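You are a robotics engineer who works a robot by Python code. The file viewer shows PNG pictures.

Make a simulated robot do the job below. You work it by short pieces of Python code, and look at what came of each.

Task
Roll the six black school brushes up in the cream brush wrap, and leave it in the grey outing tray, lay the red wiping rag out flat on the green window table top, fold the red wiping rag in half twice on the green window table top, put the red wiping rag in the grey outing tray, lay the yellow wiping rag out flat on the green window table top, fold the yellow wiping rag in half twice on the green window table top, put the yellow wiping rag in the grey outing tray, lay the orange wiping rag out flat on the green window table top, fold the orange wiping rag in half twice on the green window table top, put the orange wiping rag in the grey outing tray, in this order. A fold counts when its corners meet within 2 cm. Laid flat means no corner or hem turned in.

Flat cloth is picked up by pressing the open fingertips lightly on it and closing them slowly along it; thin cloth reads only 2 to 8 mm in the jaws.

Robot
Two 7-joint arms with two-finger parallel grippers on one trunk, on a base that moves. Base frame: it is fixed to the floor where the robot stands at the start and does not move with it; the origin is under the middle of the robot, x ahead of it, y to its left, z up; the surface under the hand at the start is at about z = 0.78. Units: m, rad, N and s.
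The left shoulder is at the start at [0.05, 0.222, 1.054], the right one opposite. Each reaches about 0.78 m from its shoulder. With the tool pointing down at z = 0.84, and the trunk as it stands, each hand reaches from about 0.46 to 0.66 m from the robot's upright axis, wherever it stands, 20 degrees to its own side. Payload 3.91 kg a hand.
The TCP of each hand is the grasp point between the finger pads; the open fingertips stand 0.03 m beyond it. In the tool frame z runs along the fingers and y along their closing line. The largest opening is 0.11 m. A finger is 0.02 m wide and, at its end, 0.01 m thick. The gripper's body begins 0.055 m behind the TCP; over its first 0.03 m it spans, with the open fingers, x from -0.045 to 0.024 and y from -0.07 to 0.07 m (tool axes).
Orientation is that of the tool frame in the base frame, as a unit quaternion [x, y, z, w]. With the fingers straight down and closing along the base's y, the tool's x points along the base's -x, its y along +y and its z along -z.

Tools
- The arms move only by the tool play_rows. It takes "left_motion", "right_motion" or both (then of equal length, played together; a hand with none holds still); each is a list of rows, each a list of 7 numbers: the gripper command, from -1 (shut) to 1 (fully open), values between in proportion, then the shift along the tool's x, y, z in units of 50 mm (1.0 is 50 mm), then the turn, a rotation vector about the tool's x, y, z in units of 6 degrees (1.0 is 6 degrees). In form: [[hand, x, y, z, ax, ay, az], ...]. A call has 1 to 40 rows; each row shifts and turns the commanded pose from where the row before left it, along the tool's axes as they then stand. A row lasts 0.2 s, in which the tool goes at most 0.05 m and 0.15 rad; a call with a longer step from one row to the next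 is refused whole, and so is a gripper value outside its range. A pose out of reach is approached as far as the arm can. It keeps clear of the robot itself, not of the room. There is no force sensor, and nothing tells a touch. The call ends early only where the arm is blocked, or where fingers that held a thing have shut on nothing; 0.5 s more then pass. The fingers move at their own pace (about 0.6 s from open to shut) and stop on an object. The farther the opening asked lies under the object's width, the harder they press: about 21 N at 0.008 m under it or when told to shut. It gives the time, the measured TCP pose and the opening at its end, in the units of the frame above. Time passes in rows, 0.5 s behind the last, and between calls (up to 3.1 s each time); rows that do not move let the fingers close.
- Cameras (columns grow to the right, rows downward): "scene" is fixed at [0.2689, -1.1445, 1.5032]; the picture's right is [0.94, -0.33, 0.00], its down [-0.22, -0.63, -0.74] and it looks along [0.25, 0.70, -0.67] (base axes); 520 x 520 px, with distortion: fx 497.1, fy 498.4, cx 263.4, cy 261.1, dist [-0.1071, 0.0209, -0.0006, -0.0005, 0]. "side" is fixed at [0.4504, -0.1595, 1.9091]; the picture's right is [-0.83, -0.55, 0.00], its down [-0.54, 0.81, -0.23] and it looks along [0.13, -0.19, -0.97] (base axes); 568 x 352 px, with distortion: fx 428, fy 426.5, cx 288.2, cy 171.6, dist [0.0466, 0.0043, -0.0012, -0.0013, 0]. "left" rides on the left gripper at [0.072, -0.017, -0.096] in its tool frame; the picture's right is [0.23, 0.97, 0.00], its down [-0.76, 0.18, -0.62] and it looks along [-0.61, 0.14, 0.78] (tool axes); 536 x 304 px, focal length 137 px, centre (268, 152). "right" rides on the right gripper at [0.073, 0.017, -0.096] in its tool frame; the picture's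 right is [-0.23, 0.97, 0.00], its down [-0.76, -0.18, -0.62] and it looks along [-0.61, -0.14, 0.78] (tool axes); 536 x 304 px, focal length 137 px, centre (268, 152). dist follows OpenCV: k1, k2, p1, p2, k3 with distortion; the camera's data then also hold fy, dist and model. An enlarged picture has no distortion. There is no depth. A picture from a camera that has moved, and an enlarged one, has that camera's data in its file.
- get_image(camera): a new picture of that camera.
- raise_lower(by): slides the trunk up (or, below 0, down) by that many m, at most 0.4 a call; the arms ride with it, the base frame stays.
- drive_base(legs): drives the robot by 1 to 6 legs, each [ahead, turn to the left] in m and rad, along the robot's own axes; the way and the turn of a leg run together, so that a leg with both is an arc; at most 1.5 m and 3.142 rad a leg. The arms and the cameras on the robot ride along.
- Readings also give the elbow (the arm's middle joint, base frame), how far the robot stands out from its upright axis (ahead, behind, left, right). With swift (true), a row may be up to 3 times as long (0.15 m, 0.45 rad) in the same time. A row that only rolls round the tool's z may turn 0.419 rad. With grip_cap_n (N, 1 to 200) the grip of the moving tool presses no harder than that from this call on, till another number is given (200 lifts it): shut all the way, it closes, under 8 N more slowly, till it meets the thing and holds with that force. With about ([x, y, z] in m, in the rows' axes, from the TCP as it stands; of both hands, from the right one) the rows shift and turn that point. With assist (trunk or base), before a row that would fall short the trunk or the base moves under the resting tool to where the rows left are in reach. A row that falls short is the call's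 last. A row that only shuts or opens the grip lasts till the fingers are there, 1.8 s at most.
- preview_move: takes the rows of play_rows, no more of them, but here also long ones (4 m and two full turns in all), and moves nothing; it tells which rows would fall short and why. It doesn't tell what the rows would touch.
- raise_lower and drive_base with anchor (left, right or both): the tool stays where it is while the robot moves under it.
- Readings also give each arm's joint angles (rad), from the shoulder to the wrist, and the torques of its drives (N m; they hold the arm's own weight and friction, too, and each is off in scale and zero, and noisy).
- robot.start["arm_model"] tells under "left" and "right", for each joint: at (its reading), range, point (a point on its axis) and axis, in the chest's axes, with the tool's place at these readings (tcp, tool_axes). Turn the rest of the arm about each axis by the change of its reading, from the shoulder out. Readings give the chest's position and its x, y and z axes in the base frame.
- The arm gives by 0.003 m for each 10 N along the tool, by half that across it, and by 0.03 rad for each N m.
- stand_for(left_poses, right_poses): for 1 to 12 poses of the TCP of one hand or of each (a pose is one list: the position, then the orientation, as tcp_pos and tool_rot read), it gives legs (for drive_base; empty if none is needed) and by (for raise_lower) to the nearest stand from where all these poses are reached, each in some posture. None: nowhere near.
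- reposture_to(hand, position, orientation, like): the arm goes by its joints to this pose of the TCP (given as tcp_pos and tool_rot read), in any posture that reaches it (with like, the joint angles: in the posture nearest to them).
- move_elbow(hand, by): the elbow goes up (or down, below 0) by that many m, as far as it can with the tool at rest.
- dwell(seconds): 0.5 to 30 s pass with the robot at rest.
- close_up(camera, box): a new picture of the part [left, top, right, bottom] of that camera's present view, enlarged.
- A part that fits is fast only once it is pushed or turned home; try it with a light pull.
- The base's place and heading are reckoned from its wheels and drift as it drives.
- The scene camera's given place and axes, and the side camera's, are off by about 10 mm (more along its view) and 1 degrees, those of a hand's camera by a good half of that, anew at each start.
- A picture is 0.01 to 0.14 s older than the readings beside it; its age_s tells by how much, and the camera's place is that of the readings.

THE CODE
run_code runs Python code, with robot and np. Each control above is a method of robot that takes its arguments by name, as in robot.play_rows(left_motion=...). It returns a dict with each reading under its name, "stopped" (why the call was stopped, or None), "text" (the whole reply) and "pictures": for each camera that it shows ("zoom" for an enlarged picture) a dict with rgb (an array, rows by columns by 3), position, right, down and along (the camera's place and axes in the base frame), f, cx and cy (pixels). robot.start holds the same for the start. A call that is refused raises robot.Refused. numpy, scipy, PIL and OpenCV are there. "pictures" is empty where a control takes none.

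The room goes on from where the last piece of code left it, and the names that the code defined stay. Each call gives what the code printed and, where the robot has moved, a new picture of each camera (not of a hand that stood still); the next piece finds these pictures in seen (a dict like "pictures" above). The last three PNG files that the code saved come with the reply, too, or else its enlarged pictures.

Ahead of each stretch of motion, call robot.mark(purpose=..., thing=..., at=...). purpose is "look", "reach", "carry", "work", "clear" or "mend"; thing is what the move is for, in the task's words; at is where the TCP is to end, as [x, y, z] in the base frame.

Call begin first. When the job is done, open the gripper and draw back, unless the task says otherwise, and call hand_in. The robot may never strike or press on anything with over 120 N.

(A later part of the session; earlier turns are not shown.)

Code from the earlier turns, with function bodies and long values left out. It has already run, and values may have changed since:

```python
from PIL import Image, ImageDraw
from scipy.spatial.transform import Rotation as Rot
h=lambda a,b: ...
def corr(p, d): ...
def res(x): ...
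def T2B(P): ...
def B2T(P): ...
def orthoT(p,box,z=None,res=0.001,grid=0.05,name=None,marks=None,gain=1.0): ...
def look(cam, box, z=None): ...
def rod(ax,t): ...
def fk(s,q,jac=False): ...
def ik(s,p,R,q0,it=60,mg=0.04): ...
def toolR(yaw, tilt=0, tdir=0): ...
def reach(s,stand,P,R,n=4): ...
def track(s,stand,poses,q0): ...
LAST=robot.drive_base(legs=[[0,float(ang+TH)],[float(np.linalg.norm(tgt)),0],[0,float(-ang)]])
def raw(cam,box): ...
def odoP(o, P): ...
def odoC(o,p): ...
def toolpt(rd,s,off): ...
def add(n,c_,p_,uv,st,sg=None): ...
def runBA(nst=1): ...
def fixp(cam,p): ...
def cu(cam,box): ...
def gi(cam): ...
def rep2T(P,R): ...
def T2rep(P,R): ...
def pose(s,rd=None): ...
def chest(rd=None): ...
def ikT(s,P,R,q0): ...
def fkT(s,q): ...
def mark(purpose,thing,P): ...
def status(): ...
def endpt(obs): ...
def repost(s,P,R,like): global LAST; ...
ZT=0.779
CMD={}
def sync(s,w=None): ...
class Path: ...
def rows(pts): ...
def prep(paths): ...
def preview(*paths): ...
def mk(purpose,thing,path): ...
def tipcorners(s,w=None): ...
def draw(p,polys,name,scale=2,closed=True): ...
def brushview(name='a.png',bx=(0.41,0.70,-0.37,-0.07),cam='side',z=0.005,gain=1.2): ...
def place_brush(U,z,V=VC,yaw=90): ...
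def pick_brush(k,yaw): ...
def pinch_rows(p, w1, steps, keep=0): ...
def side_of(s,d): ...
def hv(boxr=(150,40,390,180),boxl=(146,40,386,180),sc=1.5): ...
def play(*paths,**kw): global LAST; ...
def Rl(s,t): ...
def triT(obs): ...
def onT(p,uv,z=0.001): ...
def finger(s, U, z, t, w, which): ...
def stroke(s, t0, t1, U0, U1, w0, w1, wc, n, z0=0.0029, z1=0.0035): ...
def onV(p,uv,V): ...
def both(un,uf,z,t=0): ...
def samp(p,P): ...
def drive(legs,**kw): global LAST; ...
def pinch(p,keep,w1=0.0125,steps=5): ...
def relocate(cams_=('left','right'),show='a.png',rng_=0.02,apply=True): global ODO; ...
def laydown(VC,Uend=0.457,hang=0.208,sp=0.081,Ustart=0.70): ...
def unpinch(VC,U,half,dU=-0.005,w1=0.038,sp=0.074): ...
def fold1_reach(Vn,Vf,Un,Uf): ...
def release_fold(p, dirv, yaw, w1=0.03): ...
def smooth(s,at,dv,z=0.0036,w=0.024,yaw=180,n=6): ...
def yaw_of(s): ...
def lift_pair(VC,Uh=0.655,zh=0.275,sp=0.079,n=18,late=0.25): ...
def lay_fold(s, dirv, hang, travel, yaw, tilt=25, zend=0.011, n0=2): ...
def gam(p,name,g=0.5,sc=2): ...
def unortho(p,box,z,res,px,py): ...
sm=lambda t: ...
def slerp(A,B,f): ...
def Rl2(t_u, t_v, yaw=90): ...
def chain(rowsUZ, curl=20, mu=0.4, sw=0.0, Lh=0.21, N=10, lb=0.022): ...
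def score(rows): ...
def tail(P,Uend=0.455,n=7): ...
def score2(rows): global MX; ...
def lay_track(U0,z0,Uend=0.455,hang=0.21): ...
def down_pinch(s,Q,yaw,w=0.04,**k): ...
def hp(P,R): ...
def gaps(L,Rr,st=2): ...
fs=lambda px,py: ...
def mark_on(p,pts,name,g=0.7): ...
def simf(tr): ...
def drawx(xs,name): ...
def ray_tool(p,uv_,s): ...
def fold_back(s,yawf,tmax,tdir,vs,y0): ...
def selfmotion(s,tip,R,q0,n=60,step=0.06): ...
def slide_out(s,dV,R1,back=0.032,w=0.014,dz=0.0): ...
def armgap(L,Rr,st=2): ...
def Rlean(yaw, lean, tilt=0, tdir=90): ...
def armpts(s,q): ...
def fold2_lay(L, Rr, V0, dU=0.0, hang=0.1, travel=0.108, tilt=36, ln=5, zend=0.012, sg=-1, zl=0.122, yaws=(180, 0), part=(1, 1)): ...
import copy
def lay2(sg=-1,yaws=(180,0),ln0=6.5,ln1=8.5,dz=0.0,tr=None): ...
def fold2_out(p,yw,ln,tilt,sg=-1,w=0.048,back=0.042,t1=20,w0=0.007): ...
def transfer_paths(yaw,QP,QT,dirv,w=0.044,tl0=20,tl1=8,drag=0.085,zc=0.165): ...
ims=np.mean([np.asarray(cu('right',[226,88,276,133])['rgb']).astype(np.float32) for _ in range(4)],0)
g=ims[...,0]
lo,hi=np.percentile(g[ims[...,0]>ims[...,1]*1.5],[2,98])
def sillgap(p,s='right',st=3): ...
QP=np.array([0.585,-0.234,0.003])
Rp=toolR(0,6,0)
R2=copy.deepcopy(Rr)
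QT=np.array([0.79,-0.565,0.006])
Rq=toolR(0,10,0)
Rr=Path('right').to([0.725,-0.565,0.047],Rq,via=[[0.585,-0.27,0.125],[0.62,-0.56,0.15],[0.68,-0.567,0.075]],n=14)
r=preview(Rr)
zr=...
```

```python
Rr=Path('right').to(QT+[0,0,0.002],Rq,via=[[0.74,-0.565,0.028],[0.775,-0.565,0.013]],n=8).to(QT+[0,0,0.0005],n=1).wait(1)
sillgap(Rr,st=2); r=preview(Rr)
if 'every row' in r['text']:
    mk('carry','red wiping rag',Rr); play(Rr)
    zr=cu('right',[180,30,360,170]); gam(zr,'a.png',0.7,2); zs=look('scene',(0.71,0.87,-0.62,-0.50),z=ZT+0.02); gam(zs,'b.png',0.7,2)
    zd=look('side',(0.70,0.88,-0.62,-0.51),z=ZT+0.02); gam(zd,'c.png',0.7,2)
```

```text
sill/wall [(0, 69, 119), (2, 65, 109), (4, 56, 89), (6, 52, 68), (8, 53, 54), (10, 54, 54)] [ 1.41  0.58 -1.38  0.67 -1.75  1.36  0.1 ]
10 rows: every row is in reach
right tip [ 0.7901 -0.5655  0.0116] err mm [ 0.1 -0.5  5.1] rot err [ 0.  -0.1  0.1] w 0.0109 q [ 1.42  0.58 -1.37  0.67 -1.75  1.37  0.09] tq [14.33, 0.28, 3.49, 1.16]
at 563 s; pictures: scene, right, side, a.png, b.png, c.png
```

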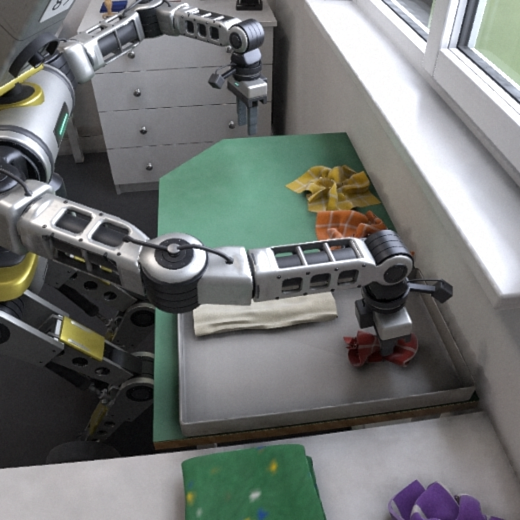

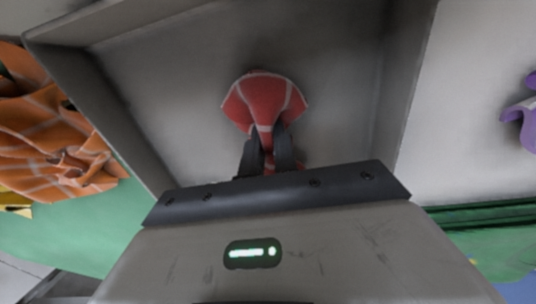

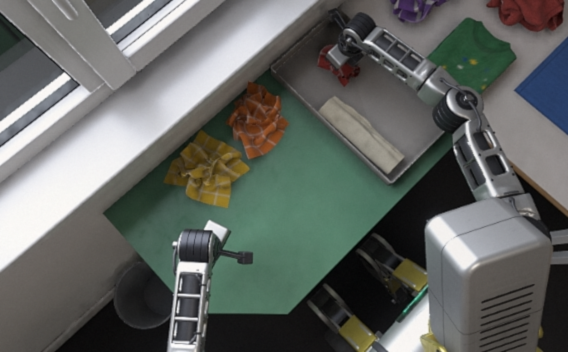

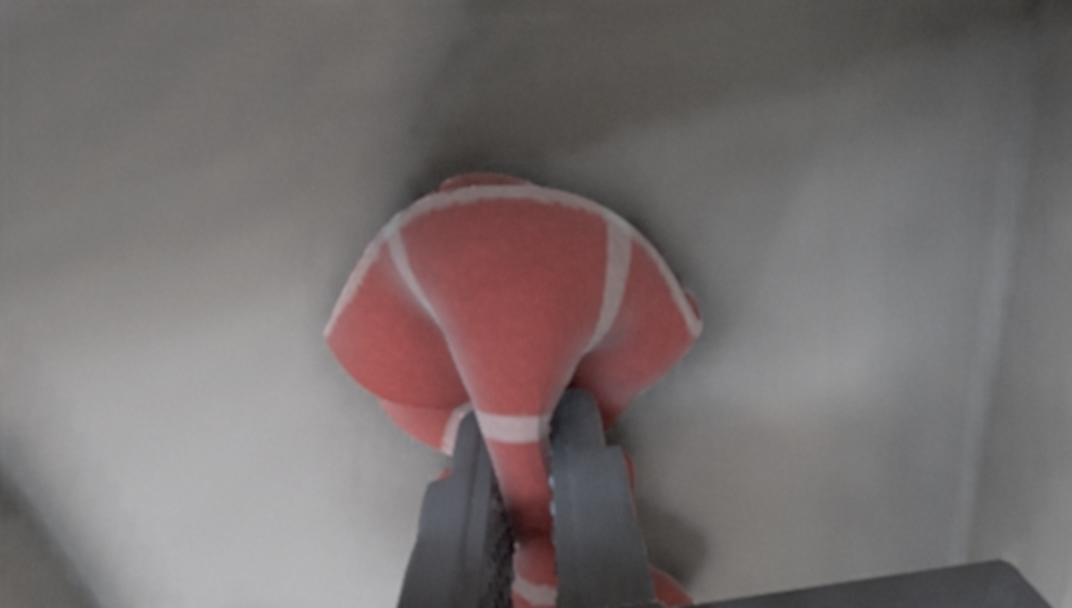

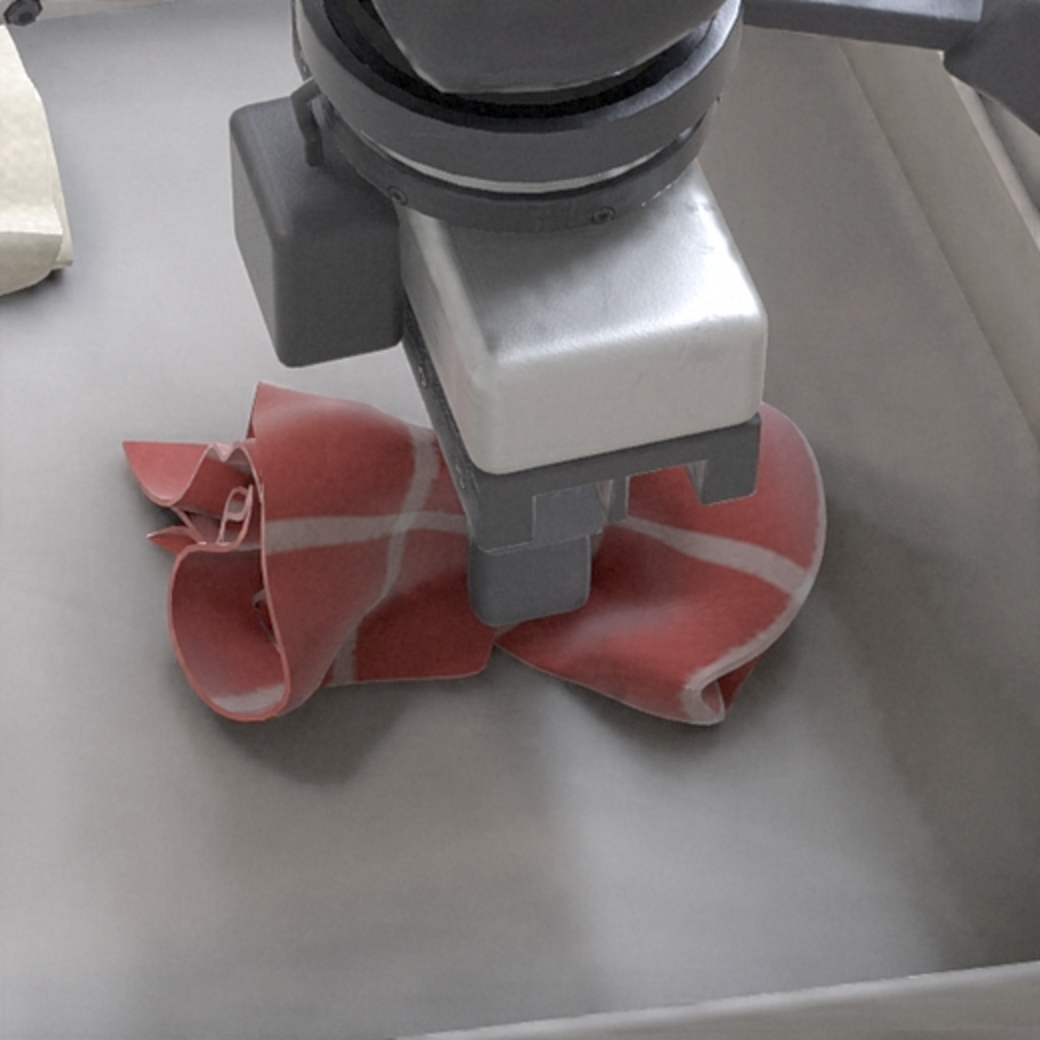

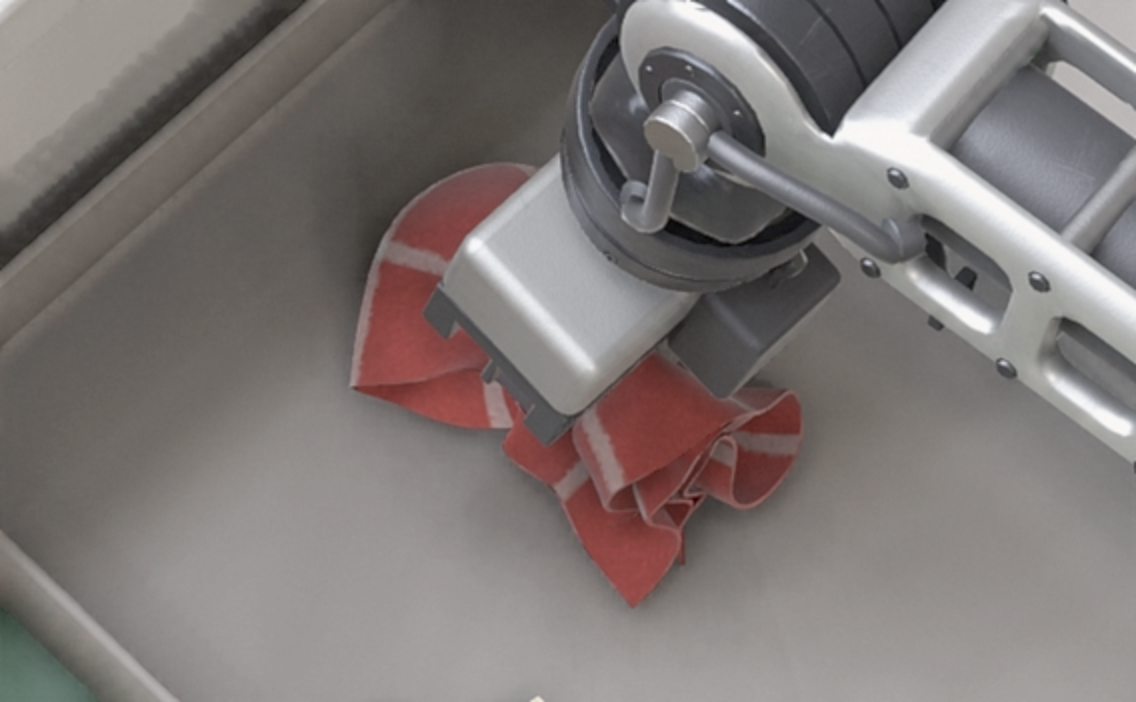

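```python
Q=QT+[0,0,0.0015]
Rr=Path('right')
for k in range(1,12):
    Rr.add(Q,Rq,0.016+(0.090-0.016)*k/11)
Rr.wait(1).to(Q+[-0.075,0.0,0.075],toolR(0,10,0),via=[Q+[-0.005,0,0.055]],n=6)
sillgap(Rr,st=2)
mk('clear','red wiping rag',Rr); play(Rr)
boxR=(0.69,0.89,-0.66,-0.47)
zr=cu('right',[150,0,390,140]); gam(zr,'a.png',0.6,2); zs=look('scene',(0.71,0.87,-0.64,-0.49),z=ZT+0.02); gam(zs,'b.png',0.7,2)
zd=look('side',boxR,z=ZT+0.01); orthoT(zd,boxR,z=ZT+0.01,res=0.00025,grid=0.02,name='c.png',gain=1.4)
```

```text
sill/wall [(0, 54, 54), (2, 53, 54), (4, 53, 54), (6, 53, 54), (8, 53, 54), (10, 53, 54), (12, 53, 54), (14, 28, 63), (16, 43, 99), (18, 72, 129)] [ 1.49  0.91 -1.35  1.29 -1.73  1.54  0.37]
right tip [ 0.7153 -0.5661  0.0842] err mm [ 0.3 -1.1  1.7] rot err [-0.2 -0.1  0.2] w 0.0896 q [ 1.49  0.92 -1.34  1.29 -1.73  1.55  0.36] tq [12.87, 0.17, 6.09, 0.73]
at 567 s; pictures: scene, right, side, a.png, b.png, c.png
```

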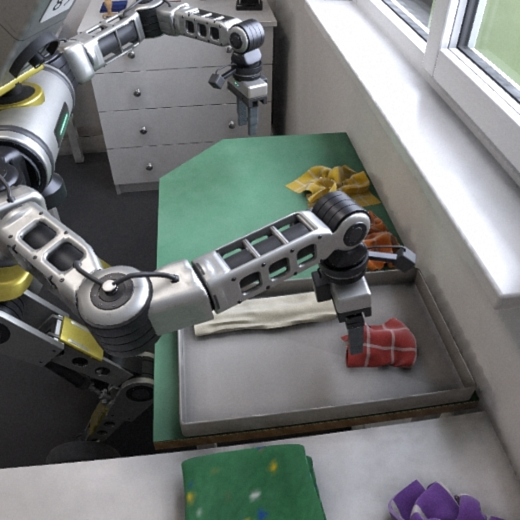

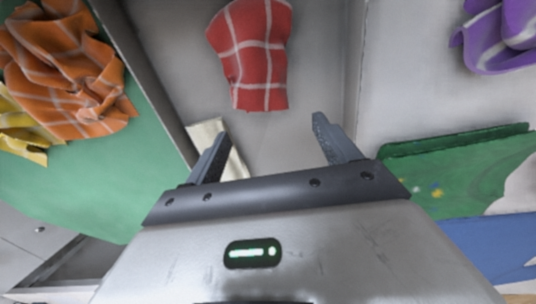

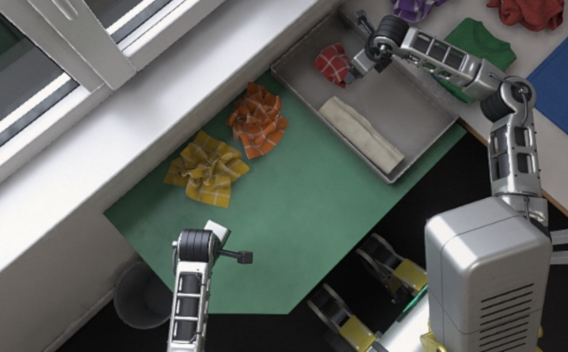

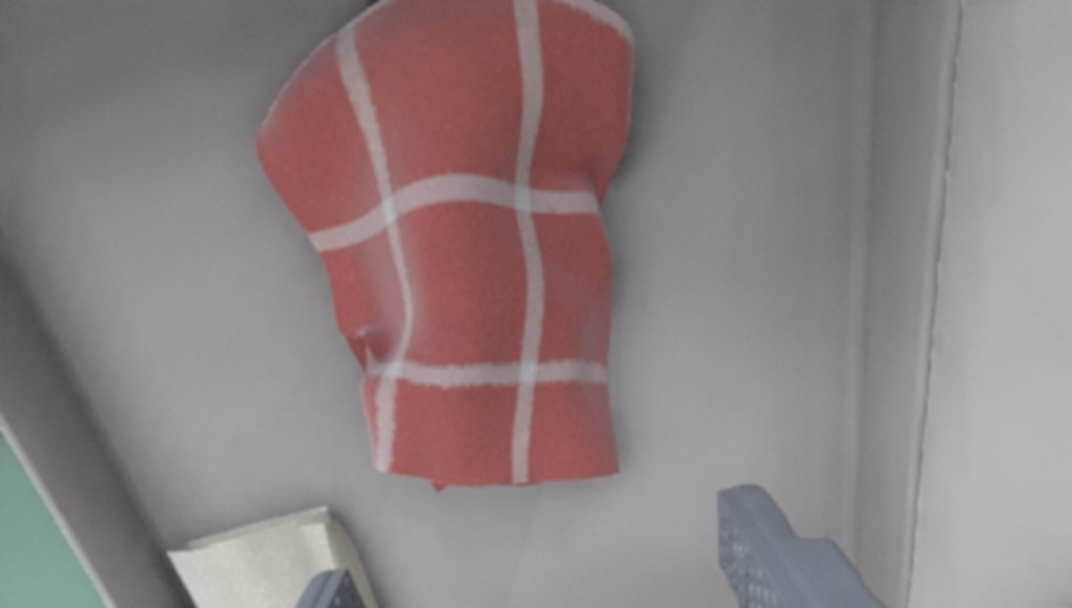

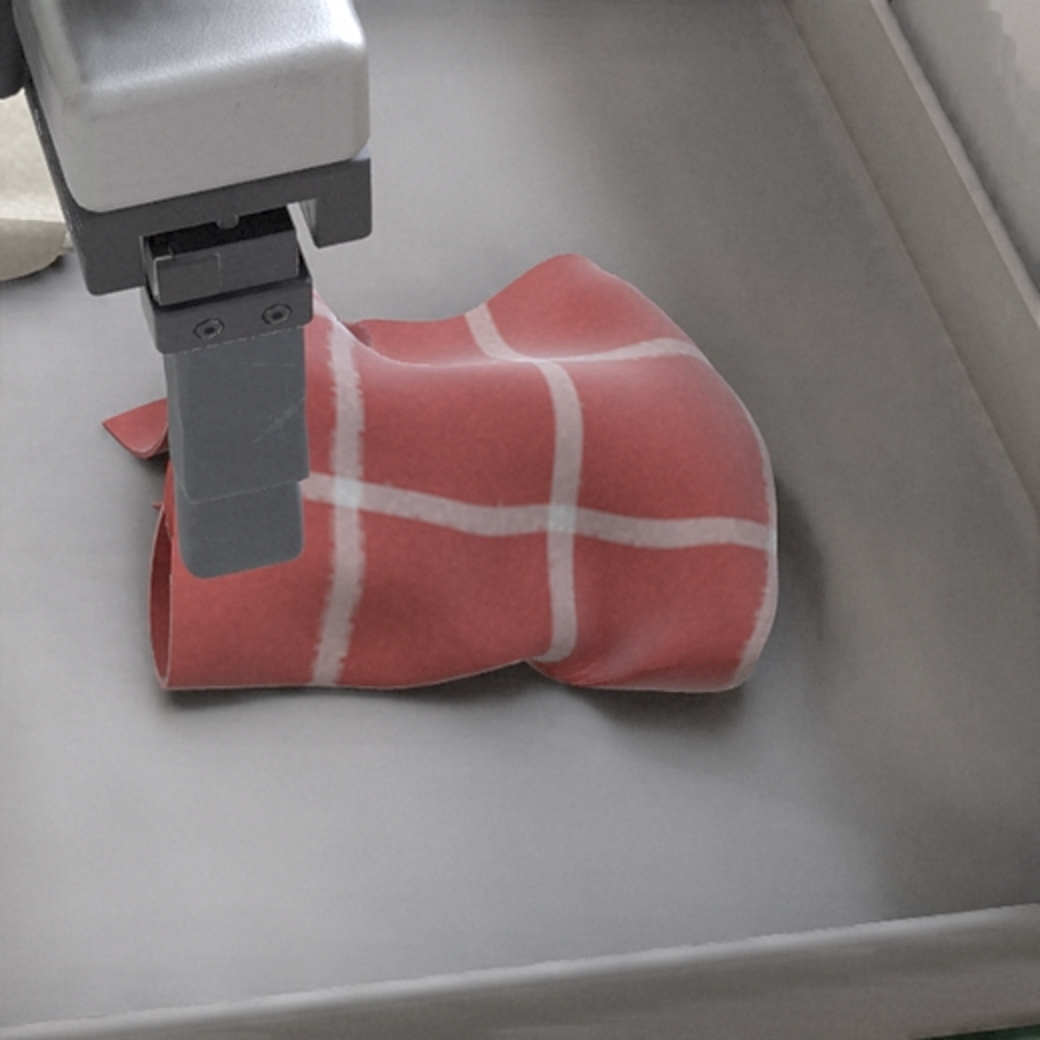

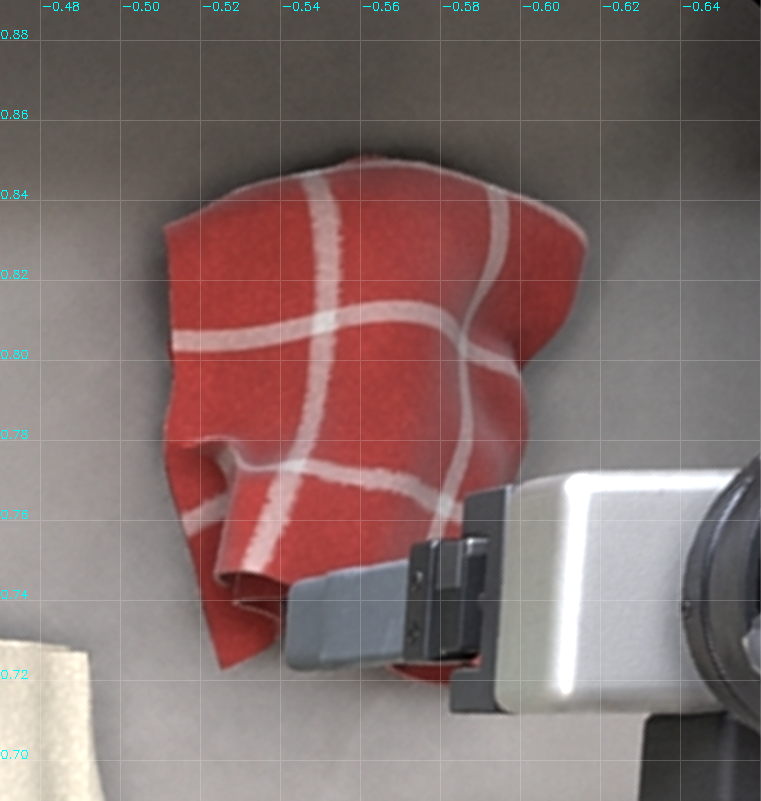

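```python
P0,R0,w0=CMD['right']; Rr=Path('right'); n=23; P1=np.array([0.695,-0.555,0.065])
for k in range(1,n+1):
    t=k/n; e=0.85*t+0.15*sm(t); Rr.add(P0+(P1-P0)*sm(t)+[-0.01*np.sin(np.pi*t),0,0],toolR(172*e,10+14*sm(t),0),w0+(0.06-w0)*t)
print(max(Rot.from_matrix(a[1].T@b[1]).magnitude() for a,b in zip(Rr.pts,Rr.pts[1:])))
sillgap(Rr,st=4); r=preview(Rr)
if 'every row' in r['text']:
    mk('mend','red wiping rag',Rr); play(Rr)
    zr=look('right',(0.72,0.85,-0.62,-0.50),z=ZT+0.015); gam(zr,'a.png',0.6,2); zs=look('scene',(0.71,0.87,-0.64,-0.49),z=ZT+0.02); gam(zs,'b.png',0.7,2)
    zd=look('side',boxR,z=ZT+0.01); orthoT(zd,boxR,z=ZT+0.01,res=0.00025,grid=0.02,name='c.png',gain=1.4)
```

```text
0.1411903453799759
sill/wall [(0, 72, 129), (4, 75, 133), (8, 108, 165), (12, 136, 185), (16, 143, 190), (20, 163, 207), (23, 164, 208)] [ 1.47  1.14 -1.47  1.68 -1.84  1.23 -2.41]
23 rows: every row is in reach
right tip [ 0.6955 -0.5556  0.0665] err mm [ 0.5 -0.6  1.5] rot err [-0.3  0.1  0.4] w 0.0598 q [ 1.45  1.14 -1.44  1.68 -1.84  1.24 -2.43] tq [11.36, 0.95, 6.6, 0.51]
at 572 s; pictures: scene, right, side, a.png, b.png, c.png
```

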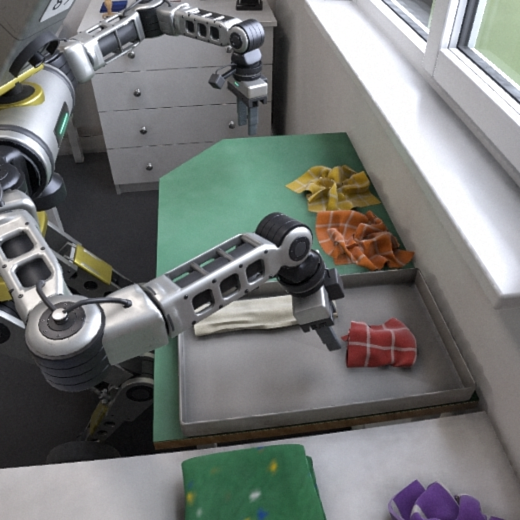

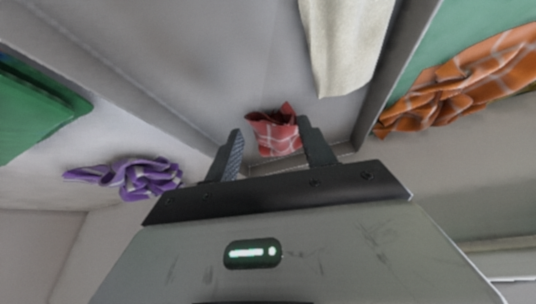

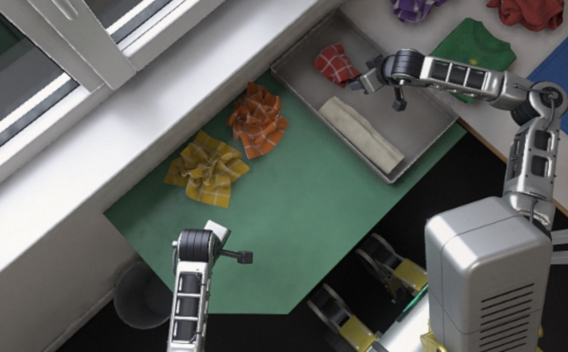

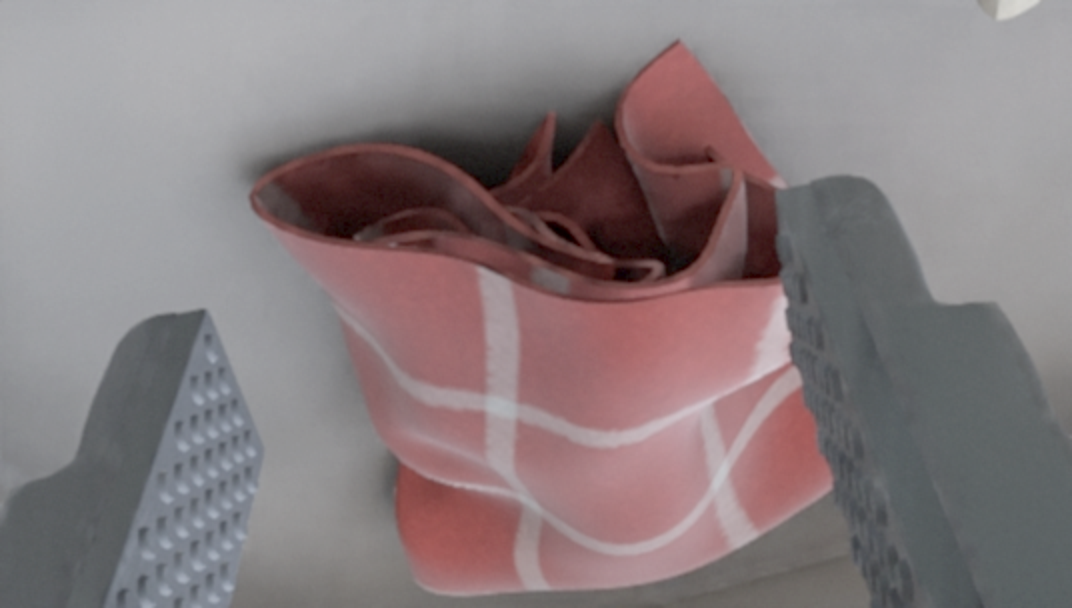

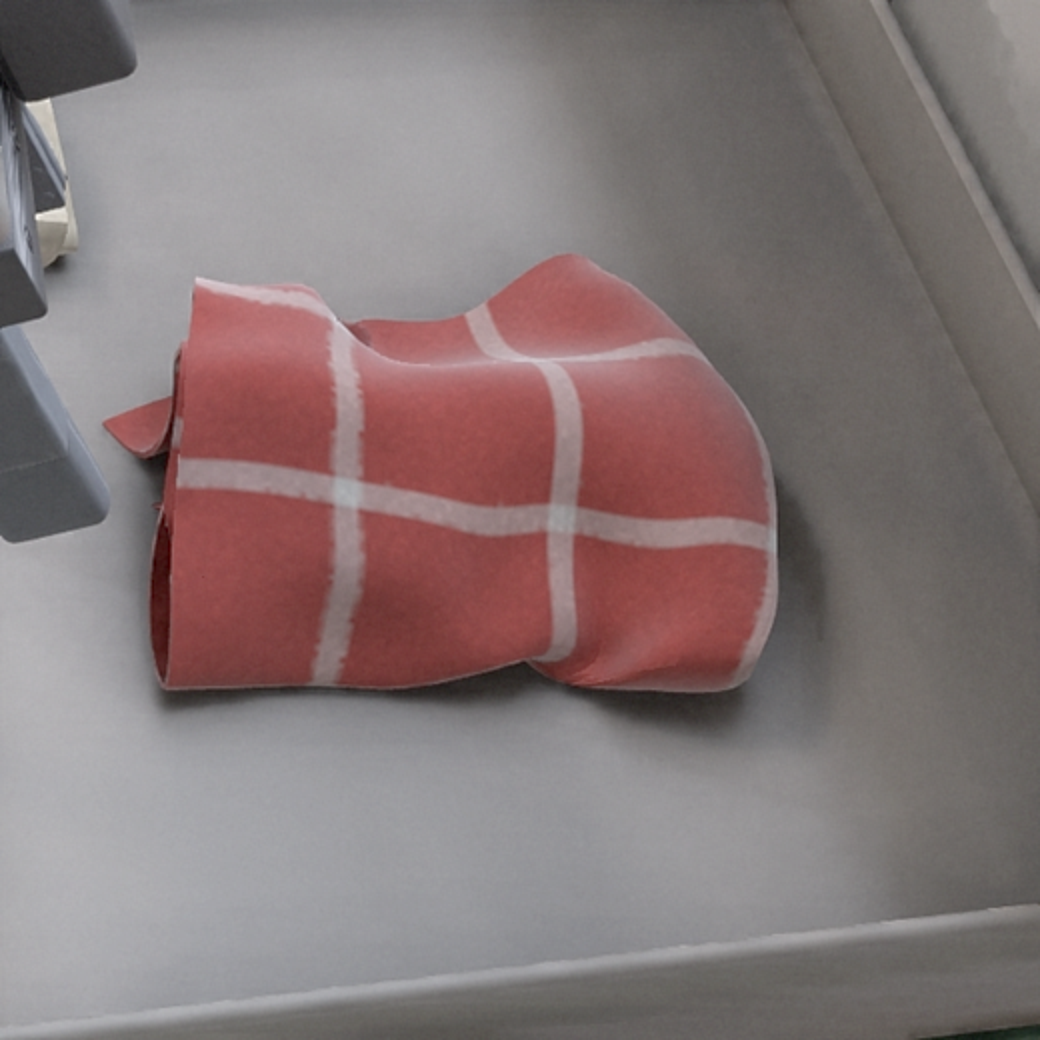

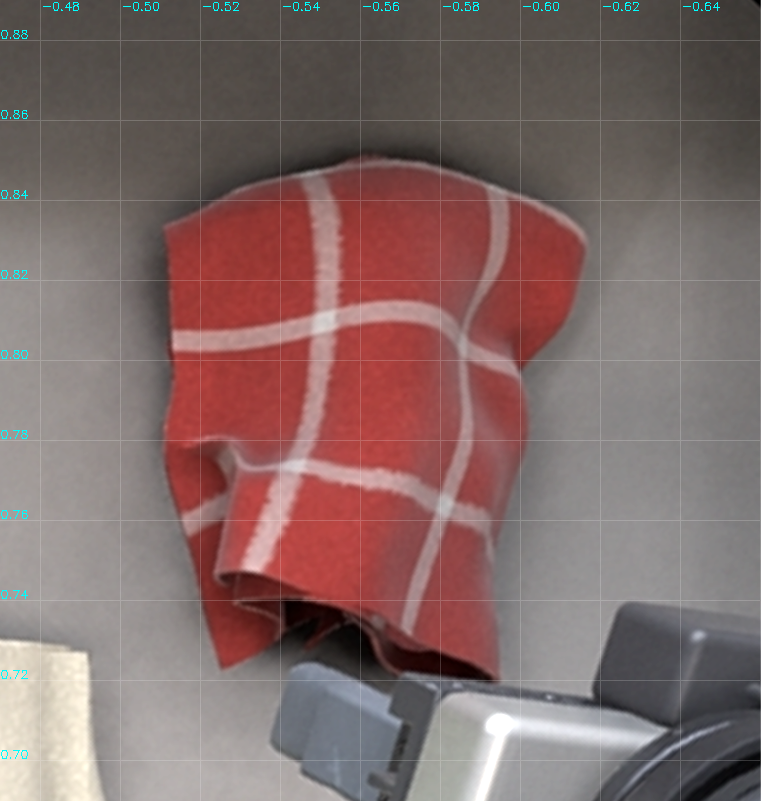

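```python
zr=look('right',(0.72,0.85,-0.62,-0.50),z=ZT+0.015)
zd2=look('side',(0.715,0.76,-0.575,-0.515),z=ZT+0.01); gam(zd2,'a.png',0.5,2)
zr2=cu('right',[252,98,302,134]); gam(zr2,'b.png',0.45,2)
im=Image.open('b.png').rotate(180); im.save('b.png')
for nm,c in[('c2',(680,40)),('c1',(710,150)),('c3',(603,122)),('c4',(552,113))]:
    print(nm,[onT(zr,h(*c),z_).round(3) for z_ in(0.004,0.012,0.02)])
```

```text
c2 [array([ 0.724, -0.53 ,  0.004]), array([ 0.716, -0.53 ,  0.012]), array([ 0.709, -0.53 ,  0.02 ])]
c1 [array([ 0.748, -0.53 ,  0.004]), array([ 0.739, -0.53 ,  0.012]), array([ 0.73, -0.53,  0.02])]
c3 [array([ 0.734, -0.544,  0.004]), array([ 0.726, -0.543,  0.012]), array([ 0.718, -0.543,  0.02 ])]
c4 [array([ 0.729, -0.551,  0.004]), array([ 0.721, -0.55 ,  0.012]), array([ 0.713, -0.549,  0.02 ])]
at 572 s; pictures: a.png, b.png
```

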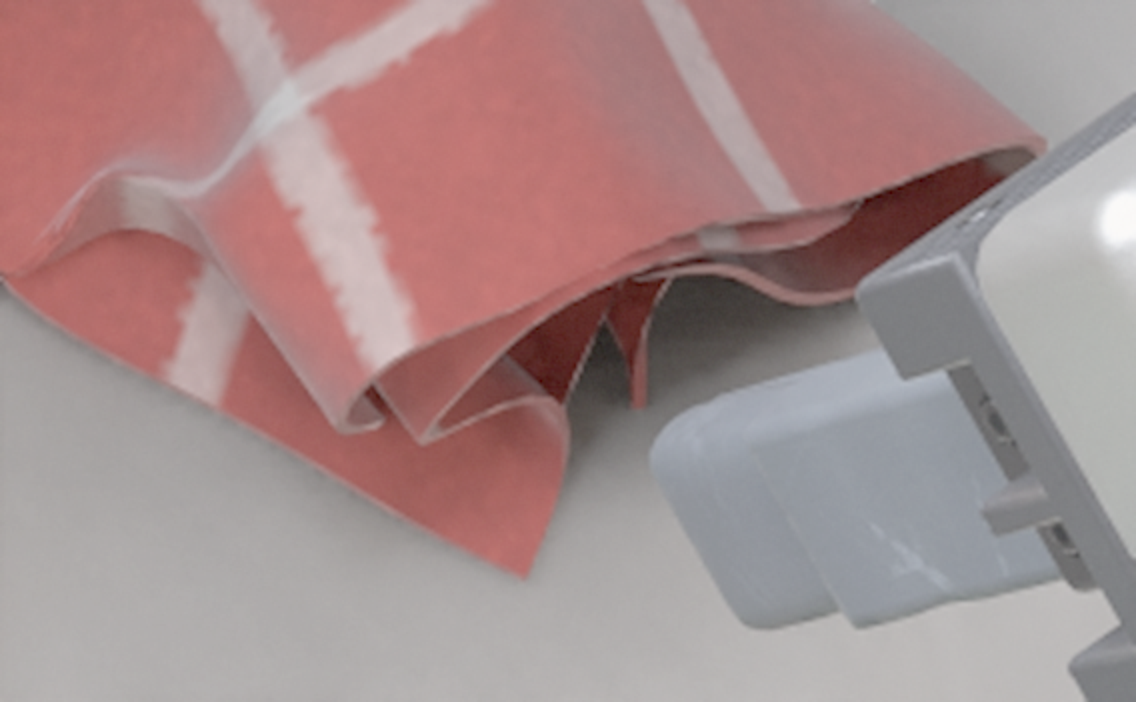

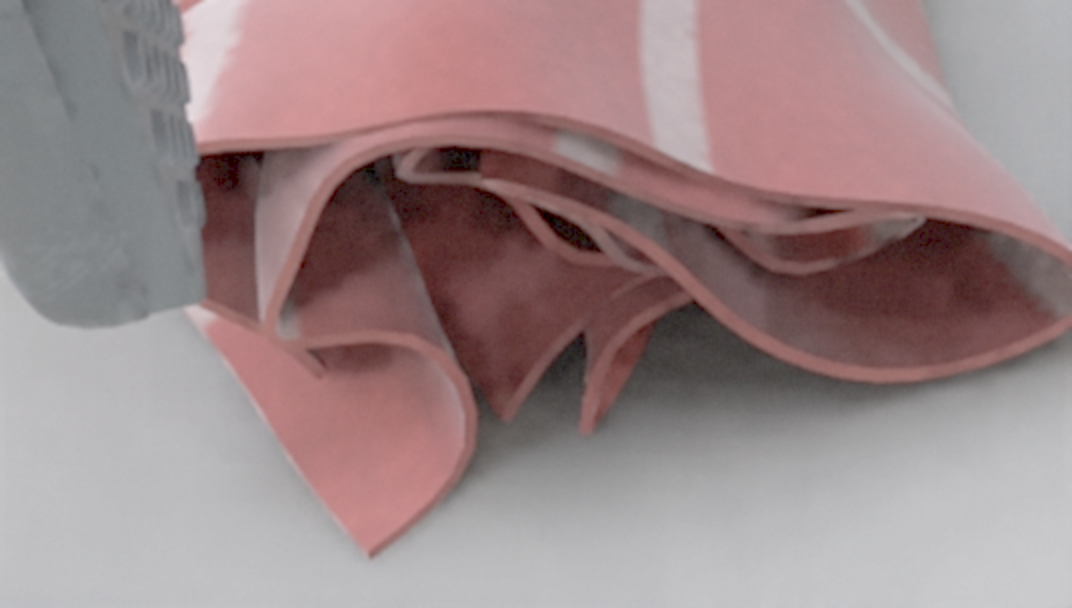

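```python
qseed=np.array([1.45,0.35,-1.4,2.0,-1.7,1.7,1.4])
for tip,yaw,tilt,td in [((0.385,-0.20,0.0),0,40,90),((0.385,-0.12,0.0),0,40,90),((0.385,-0.05,0.0),0,40,90),((0.385,-0.12,0.0),0,45,105),((0.385,-0.12,0.0),-20,45,70),((0.385,-0.05,0.0),-30,45,60),((0.385,-0.12,0.0),180,40,90),((0.385,-0.05,0.0),180,40,90),((0.385,-0.05,0.0),150,45,60)]:
    R=toolR(yaw,tilt,td); q0=qseed.copy(); q0[6]=1.4-np.radians(yaw)
    q,ok=ikT('right',np.array(tip)-0.03*R[:,2]+[0,0,ZT],R,q0); a,W,_=armpts('right',q)
    print(tip,yaw,tilt,td,ok,q.round(2),'wrist',(W-[0,0,ZT]).round(3),'elbow',(fkT('right',q)[2][3]-[0,0,ZT]).round(3),'minU',a[:-1,0].min().round(3))
print({k:v for k,v in LAST.items() if 'stand' in k or 'reach' in k or 'out' in k})
```

```text
(0.385, -0.2, 0.0) 0 40 90 False [ 0.88  0.81 -1.41  2.47 -2.15  1.01  1.6 ] wrist [ 0.388 -0.34   0.167] elbow [ 0.379 -0.627  0.137] minU 0.34
(0.385, -0.12, 0.0) 0 40 90 True [ 0.94  0.47 -1.49  2.33 -2.28  1.11  1.81] wrist [ 0.385 -0.261  0.169] elbow [ 0.43  -0.542  0.115] minU 0.337
(0.385, -0.05, 0.0) 0 40 90 True [ 0.99  0.2  -1.53  2.14 -2.32  1.13  1.9 ] wrist [ 0.385 -0.191  0.169] elbow [ 0.453 -0.467  0.114] minU 0.337
(0.385, -0.12, 0.0) 0 45 105 True [ 0.88  0.51 -1.39  2.22 -1.96  1.01  1.56] wrist [ 0.425 -0.27   0.156] elbow [ 0.416 -0.555  0.107] minU 0.352
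(0.385, -0.12, 0.0) -20 45 70 True [ 0.9   0.44 -1.64  2.45 -2.77  1.21  2.34] wrist [ 0.332 -0.266  0.156] elbow [ 0.423 -0.535  0.102] minU 0.283
(0.385, -0.05, 0.0) -30 45 60 True [ 1.1   0.06 -1.81  2.25 -2.82  1.37  2.79] wrist [ 0.307 -0.185  0.156] elbow [ 0.469 -0.423  0.137] minU 0.258
(0.385, -0.12, 0.0) 180 40 90 True [ 0.94  0.47 -1.49  2.33 -2.28  1.11 -1.33] wrist [ 0.385 -0.261  0.169] elbow [ 0.43  -0.542  0.115] minU 0.293
(0.385, -0.05, 0.0) 180 40 90 True [ 0.99  0.2  -1.53  2.14 -2.32  1.13 -1.24] wrist [ 0.385 -0.191  0.169] elbow [ 0.453 -0.467  0.114] minU 0.293
(0.385, -0.05, 0.0) 150 45 60 True [ 1.1   0.06 -1.8   2.25 -2.82  1.37 -0.35] wrist [ 0.307 -0.185  0.156] elbow [ 0.469 -0.423  0.137] minU 0.24
{"right joints allow a turn about the tool's z of": [5.411, -0.524], 'stands out': [0.55, 0.29, 0.49, 0.55]}
at 572 s; pictures: none, as the robot has not moved
```

```python
QP=np.array([0.757,-0.5245,0.004]); Rp=toolR(105)
Rr=Path('right').to(QP+[0,0,0.04],Rp,0.042,via=[[0.73,-0.53,0.075]],n=9).to(QP,n=4).wait(1)
pinch(Rr,0,w1=0.0125,steps=5)
R2=copy.deepcopy(Rr); R2.to([0.60,-0.50,0.36],toolR(105,6,0),via=[QP+[-0.01,0,0.12],[0.66,-0.54,0.30]],n=16).to([0.60,-0.27,0.37],n=8)
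sillgap(R2,st=4); r=preview(R2)
if 'every row' in r['text']:
    mk('mend','red wiping rag',Rr); play(Rr)
    gam(cu('right',[190,60,350,180]),'a.png',0.55,2); zs=look('scene',(0.71,0.87,-0.64,-0.49),z=ZT+0.02); gam(zs,'b.png',0.7,2)
```

```text
sill/wall [(0, 164, 208), (4, 107, 153), (8, 63, 96), (12, 56, 89), (16, 57, 89), (20, 57, 89), (24, 60, 99), (28, 73, 135), (32, 160, 193), (36, 249, 246), (40, 264, 255), (44, 268, 255), (45, 269, 255)] [ 2.36  0.26 -1.73  1.16 -0.96  1.85 -0.89]
45 rows: every row is in reach
right tip [ 0.758  -0.5246  0.01  ] err mm [ 1.  -0.1  6. ] rot err [ 0.1 -0.6 -0. ] w 0.0074 q [ 1.44  0.54 -1.45  0.72 -1.69  1.52 -1.64] tq [12.1, 0.7, 2.6, 0.79]
at 582 s; pictures: scene, right, side, a.png, b.png
```

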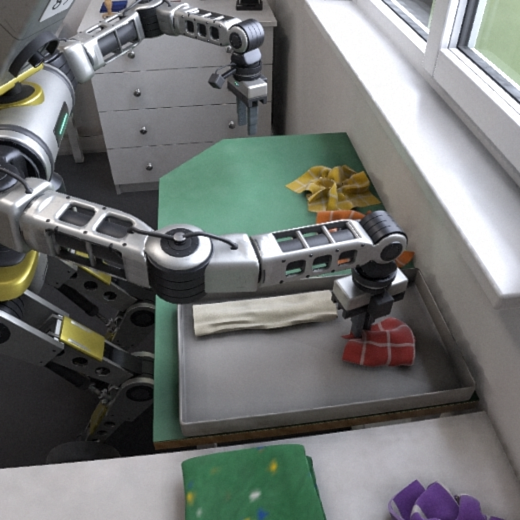

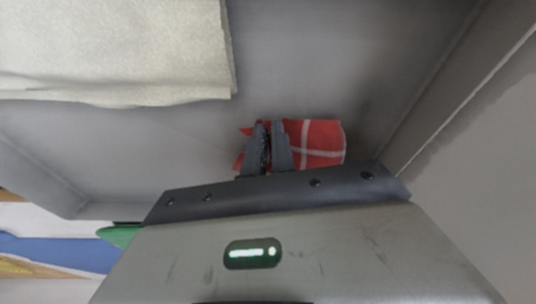

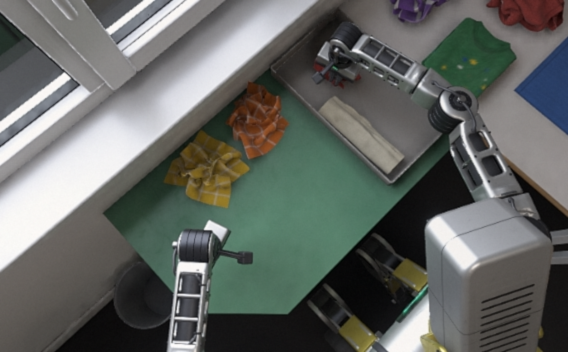

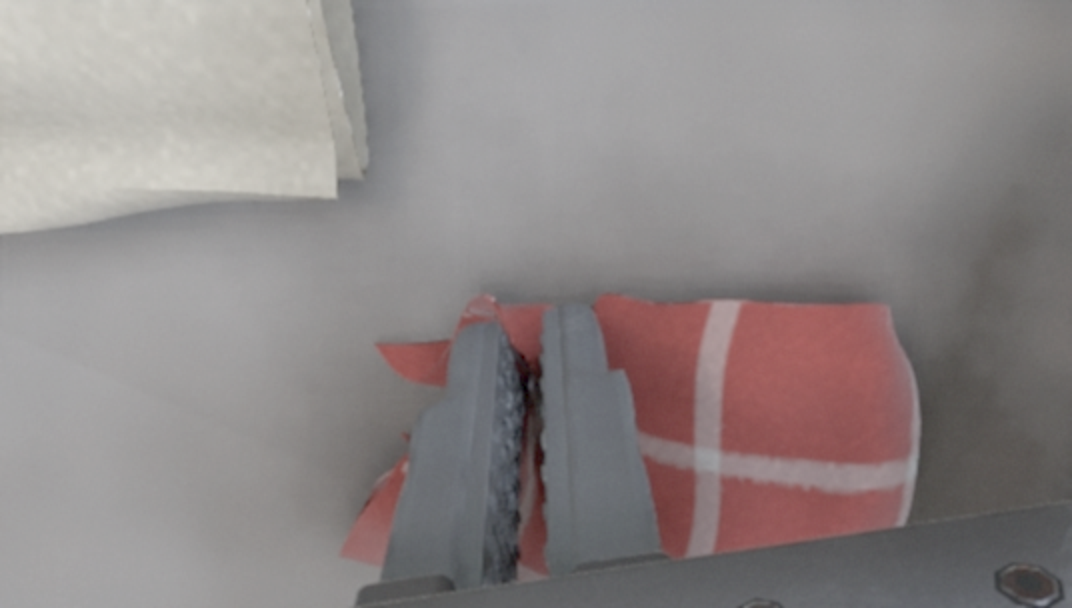

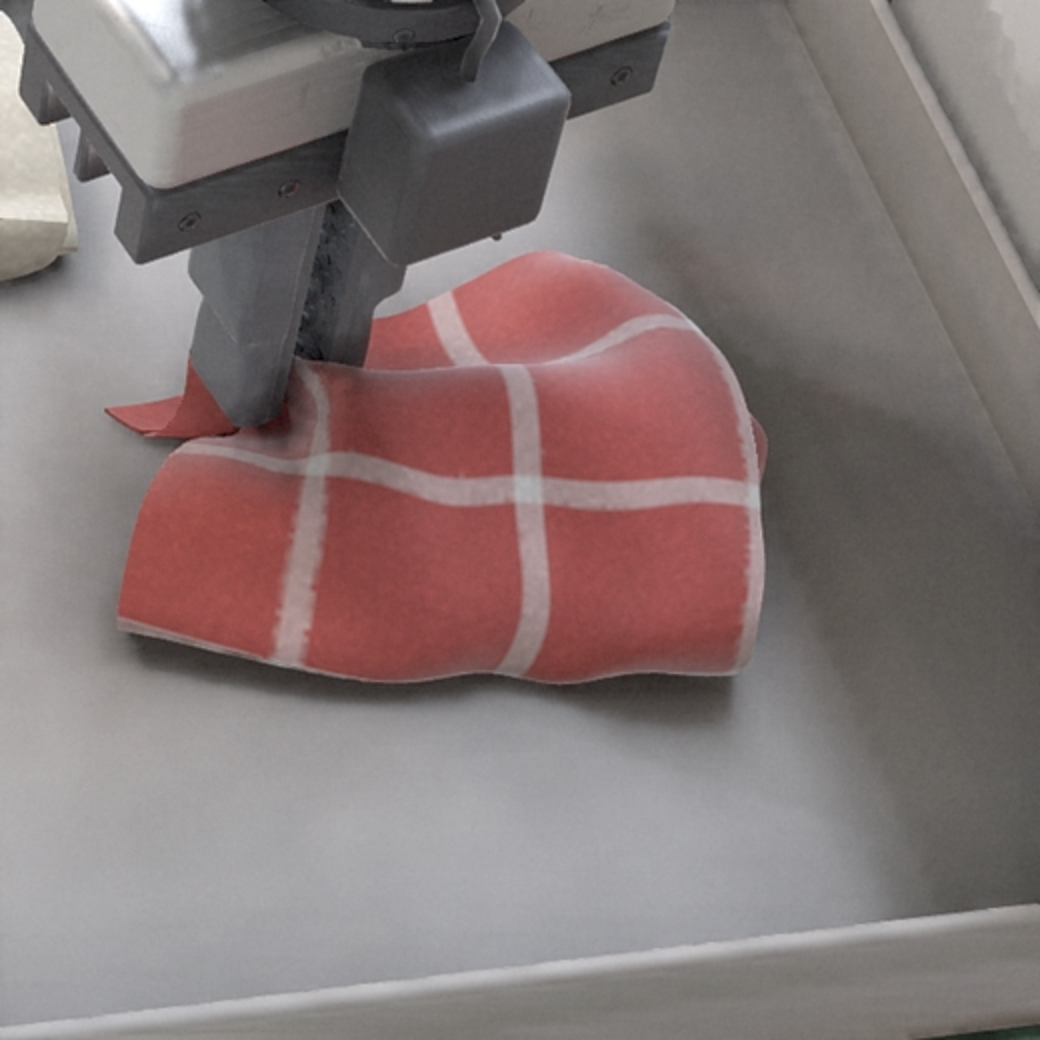

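```python
Rr=Path('right').to([0.62,-0.545,0.33],toolR(105,6,0),via=[QP+[-0.01,-0.012,0.13],[0.68,-0.555,0.28]],n=15)
r=preview(Rr)
if 'every row' in r['text']:
    mk('mend','red wiping rag',Rr); play(Rr)
    gam(cu('right',[190,20,350,180]),'a.png',0.6,2); zs=cu('scene',[220,150,440,400]); gam(zs,'b.png',0.7,2)
```

```text
15 rows: every row is in reach
right tip [ 0.6207 -0.5452  0.3312] err mm [ 0.7 -0.2  1.2] rot err [ 0.1  0.  -0. ] w 0.0034 q [ 2.36  0.86 -1.86  1.28 -1.21  1.92 -1.41] tq [11.36, -5.04, 5.11, -1.3]
at 586 s; pictures: scene, right, side, a.png, b.png
```

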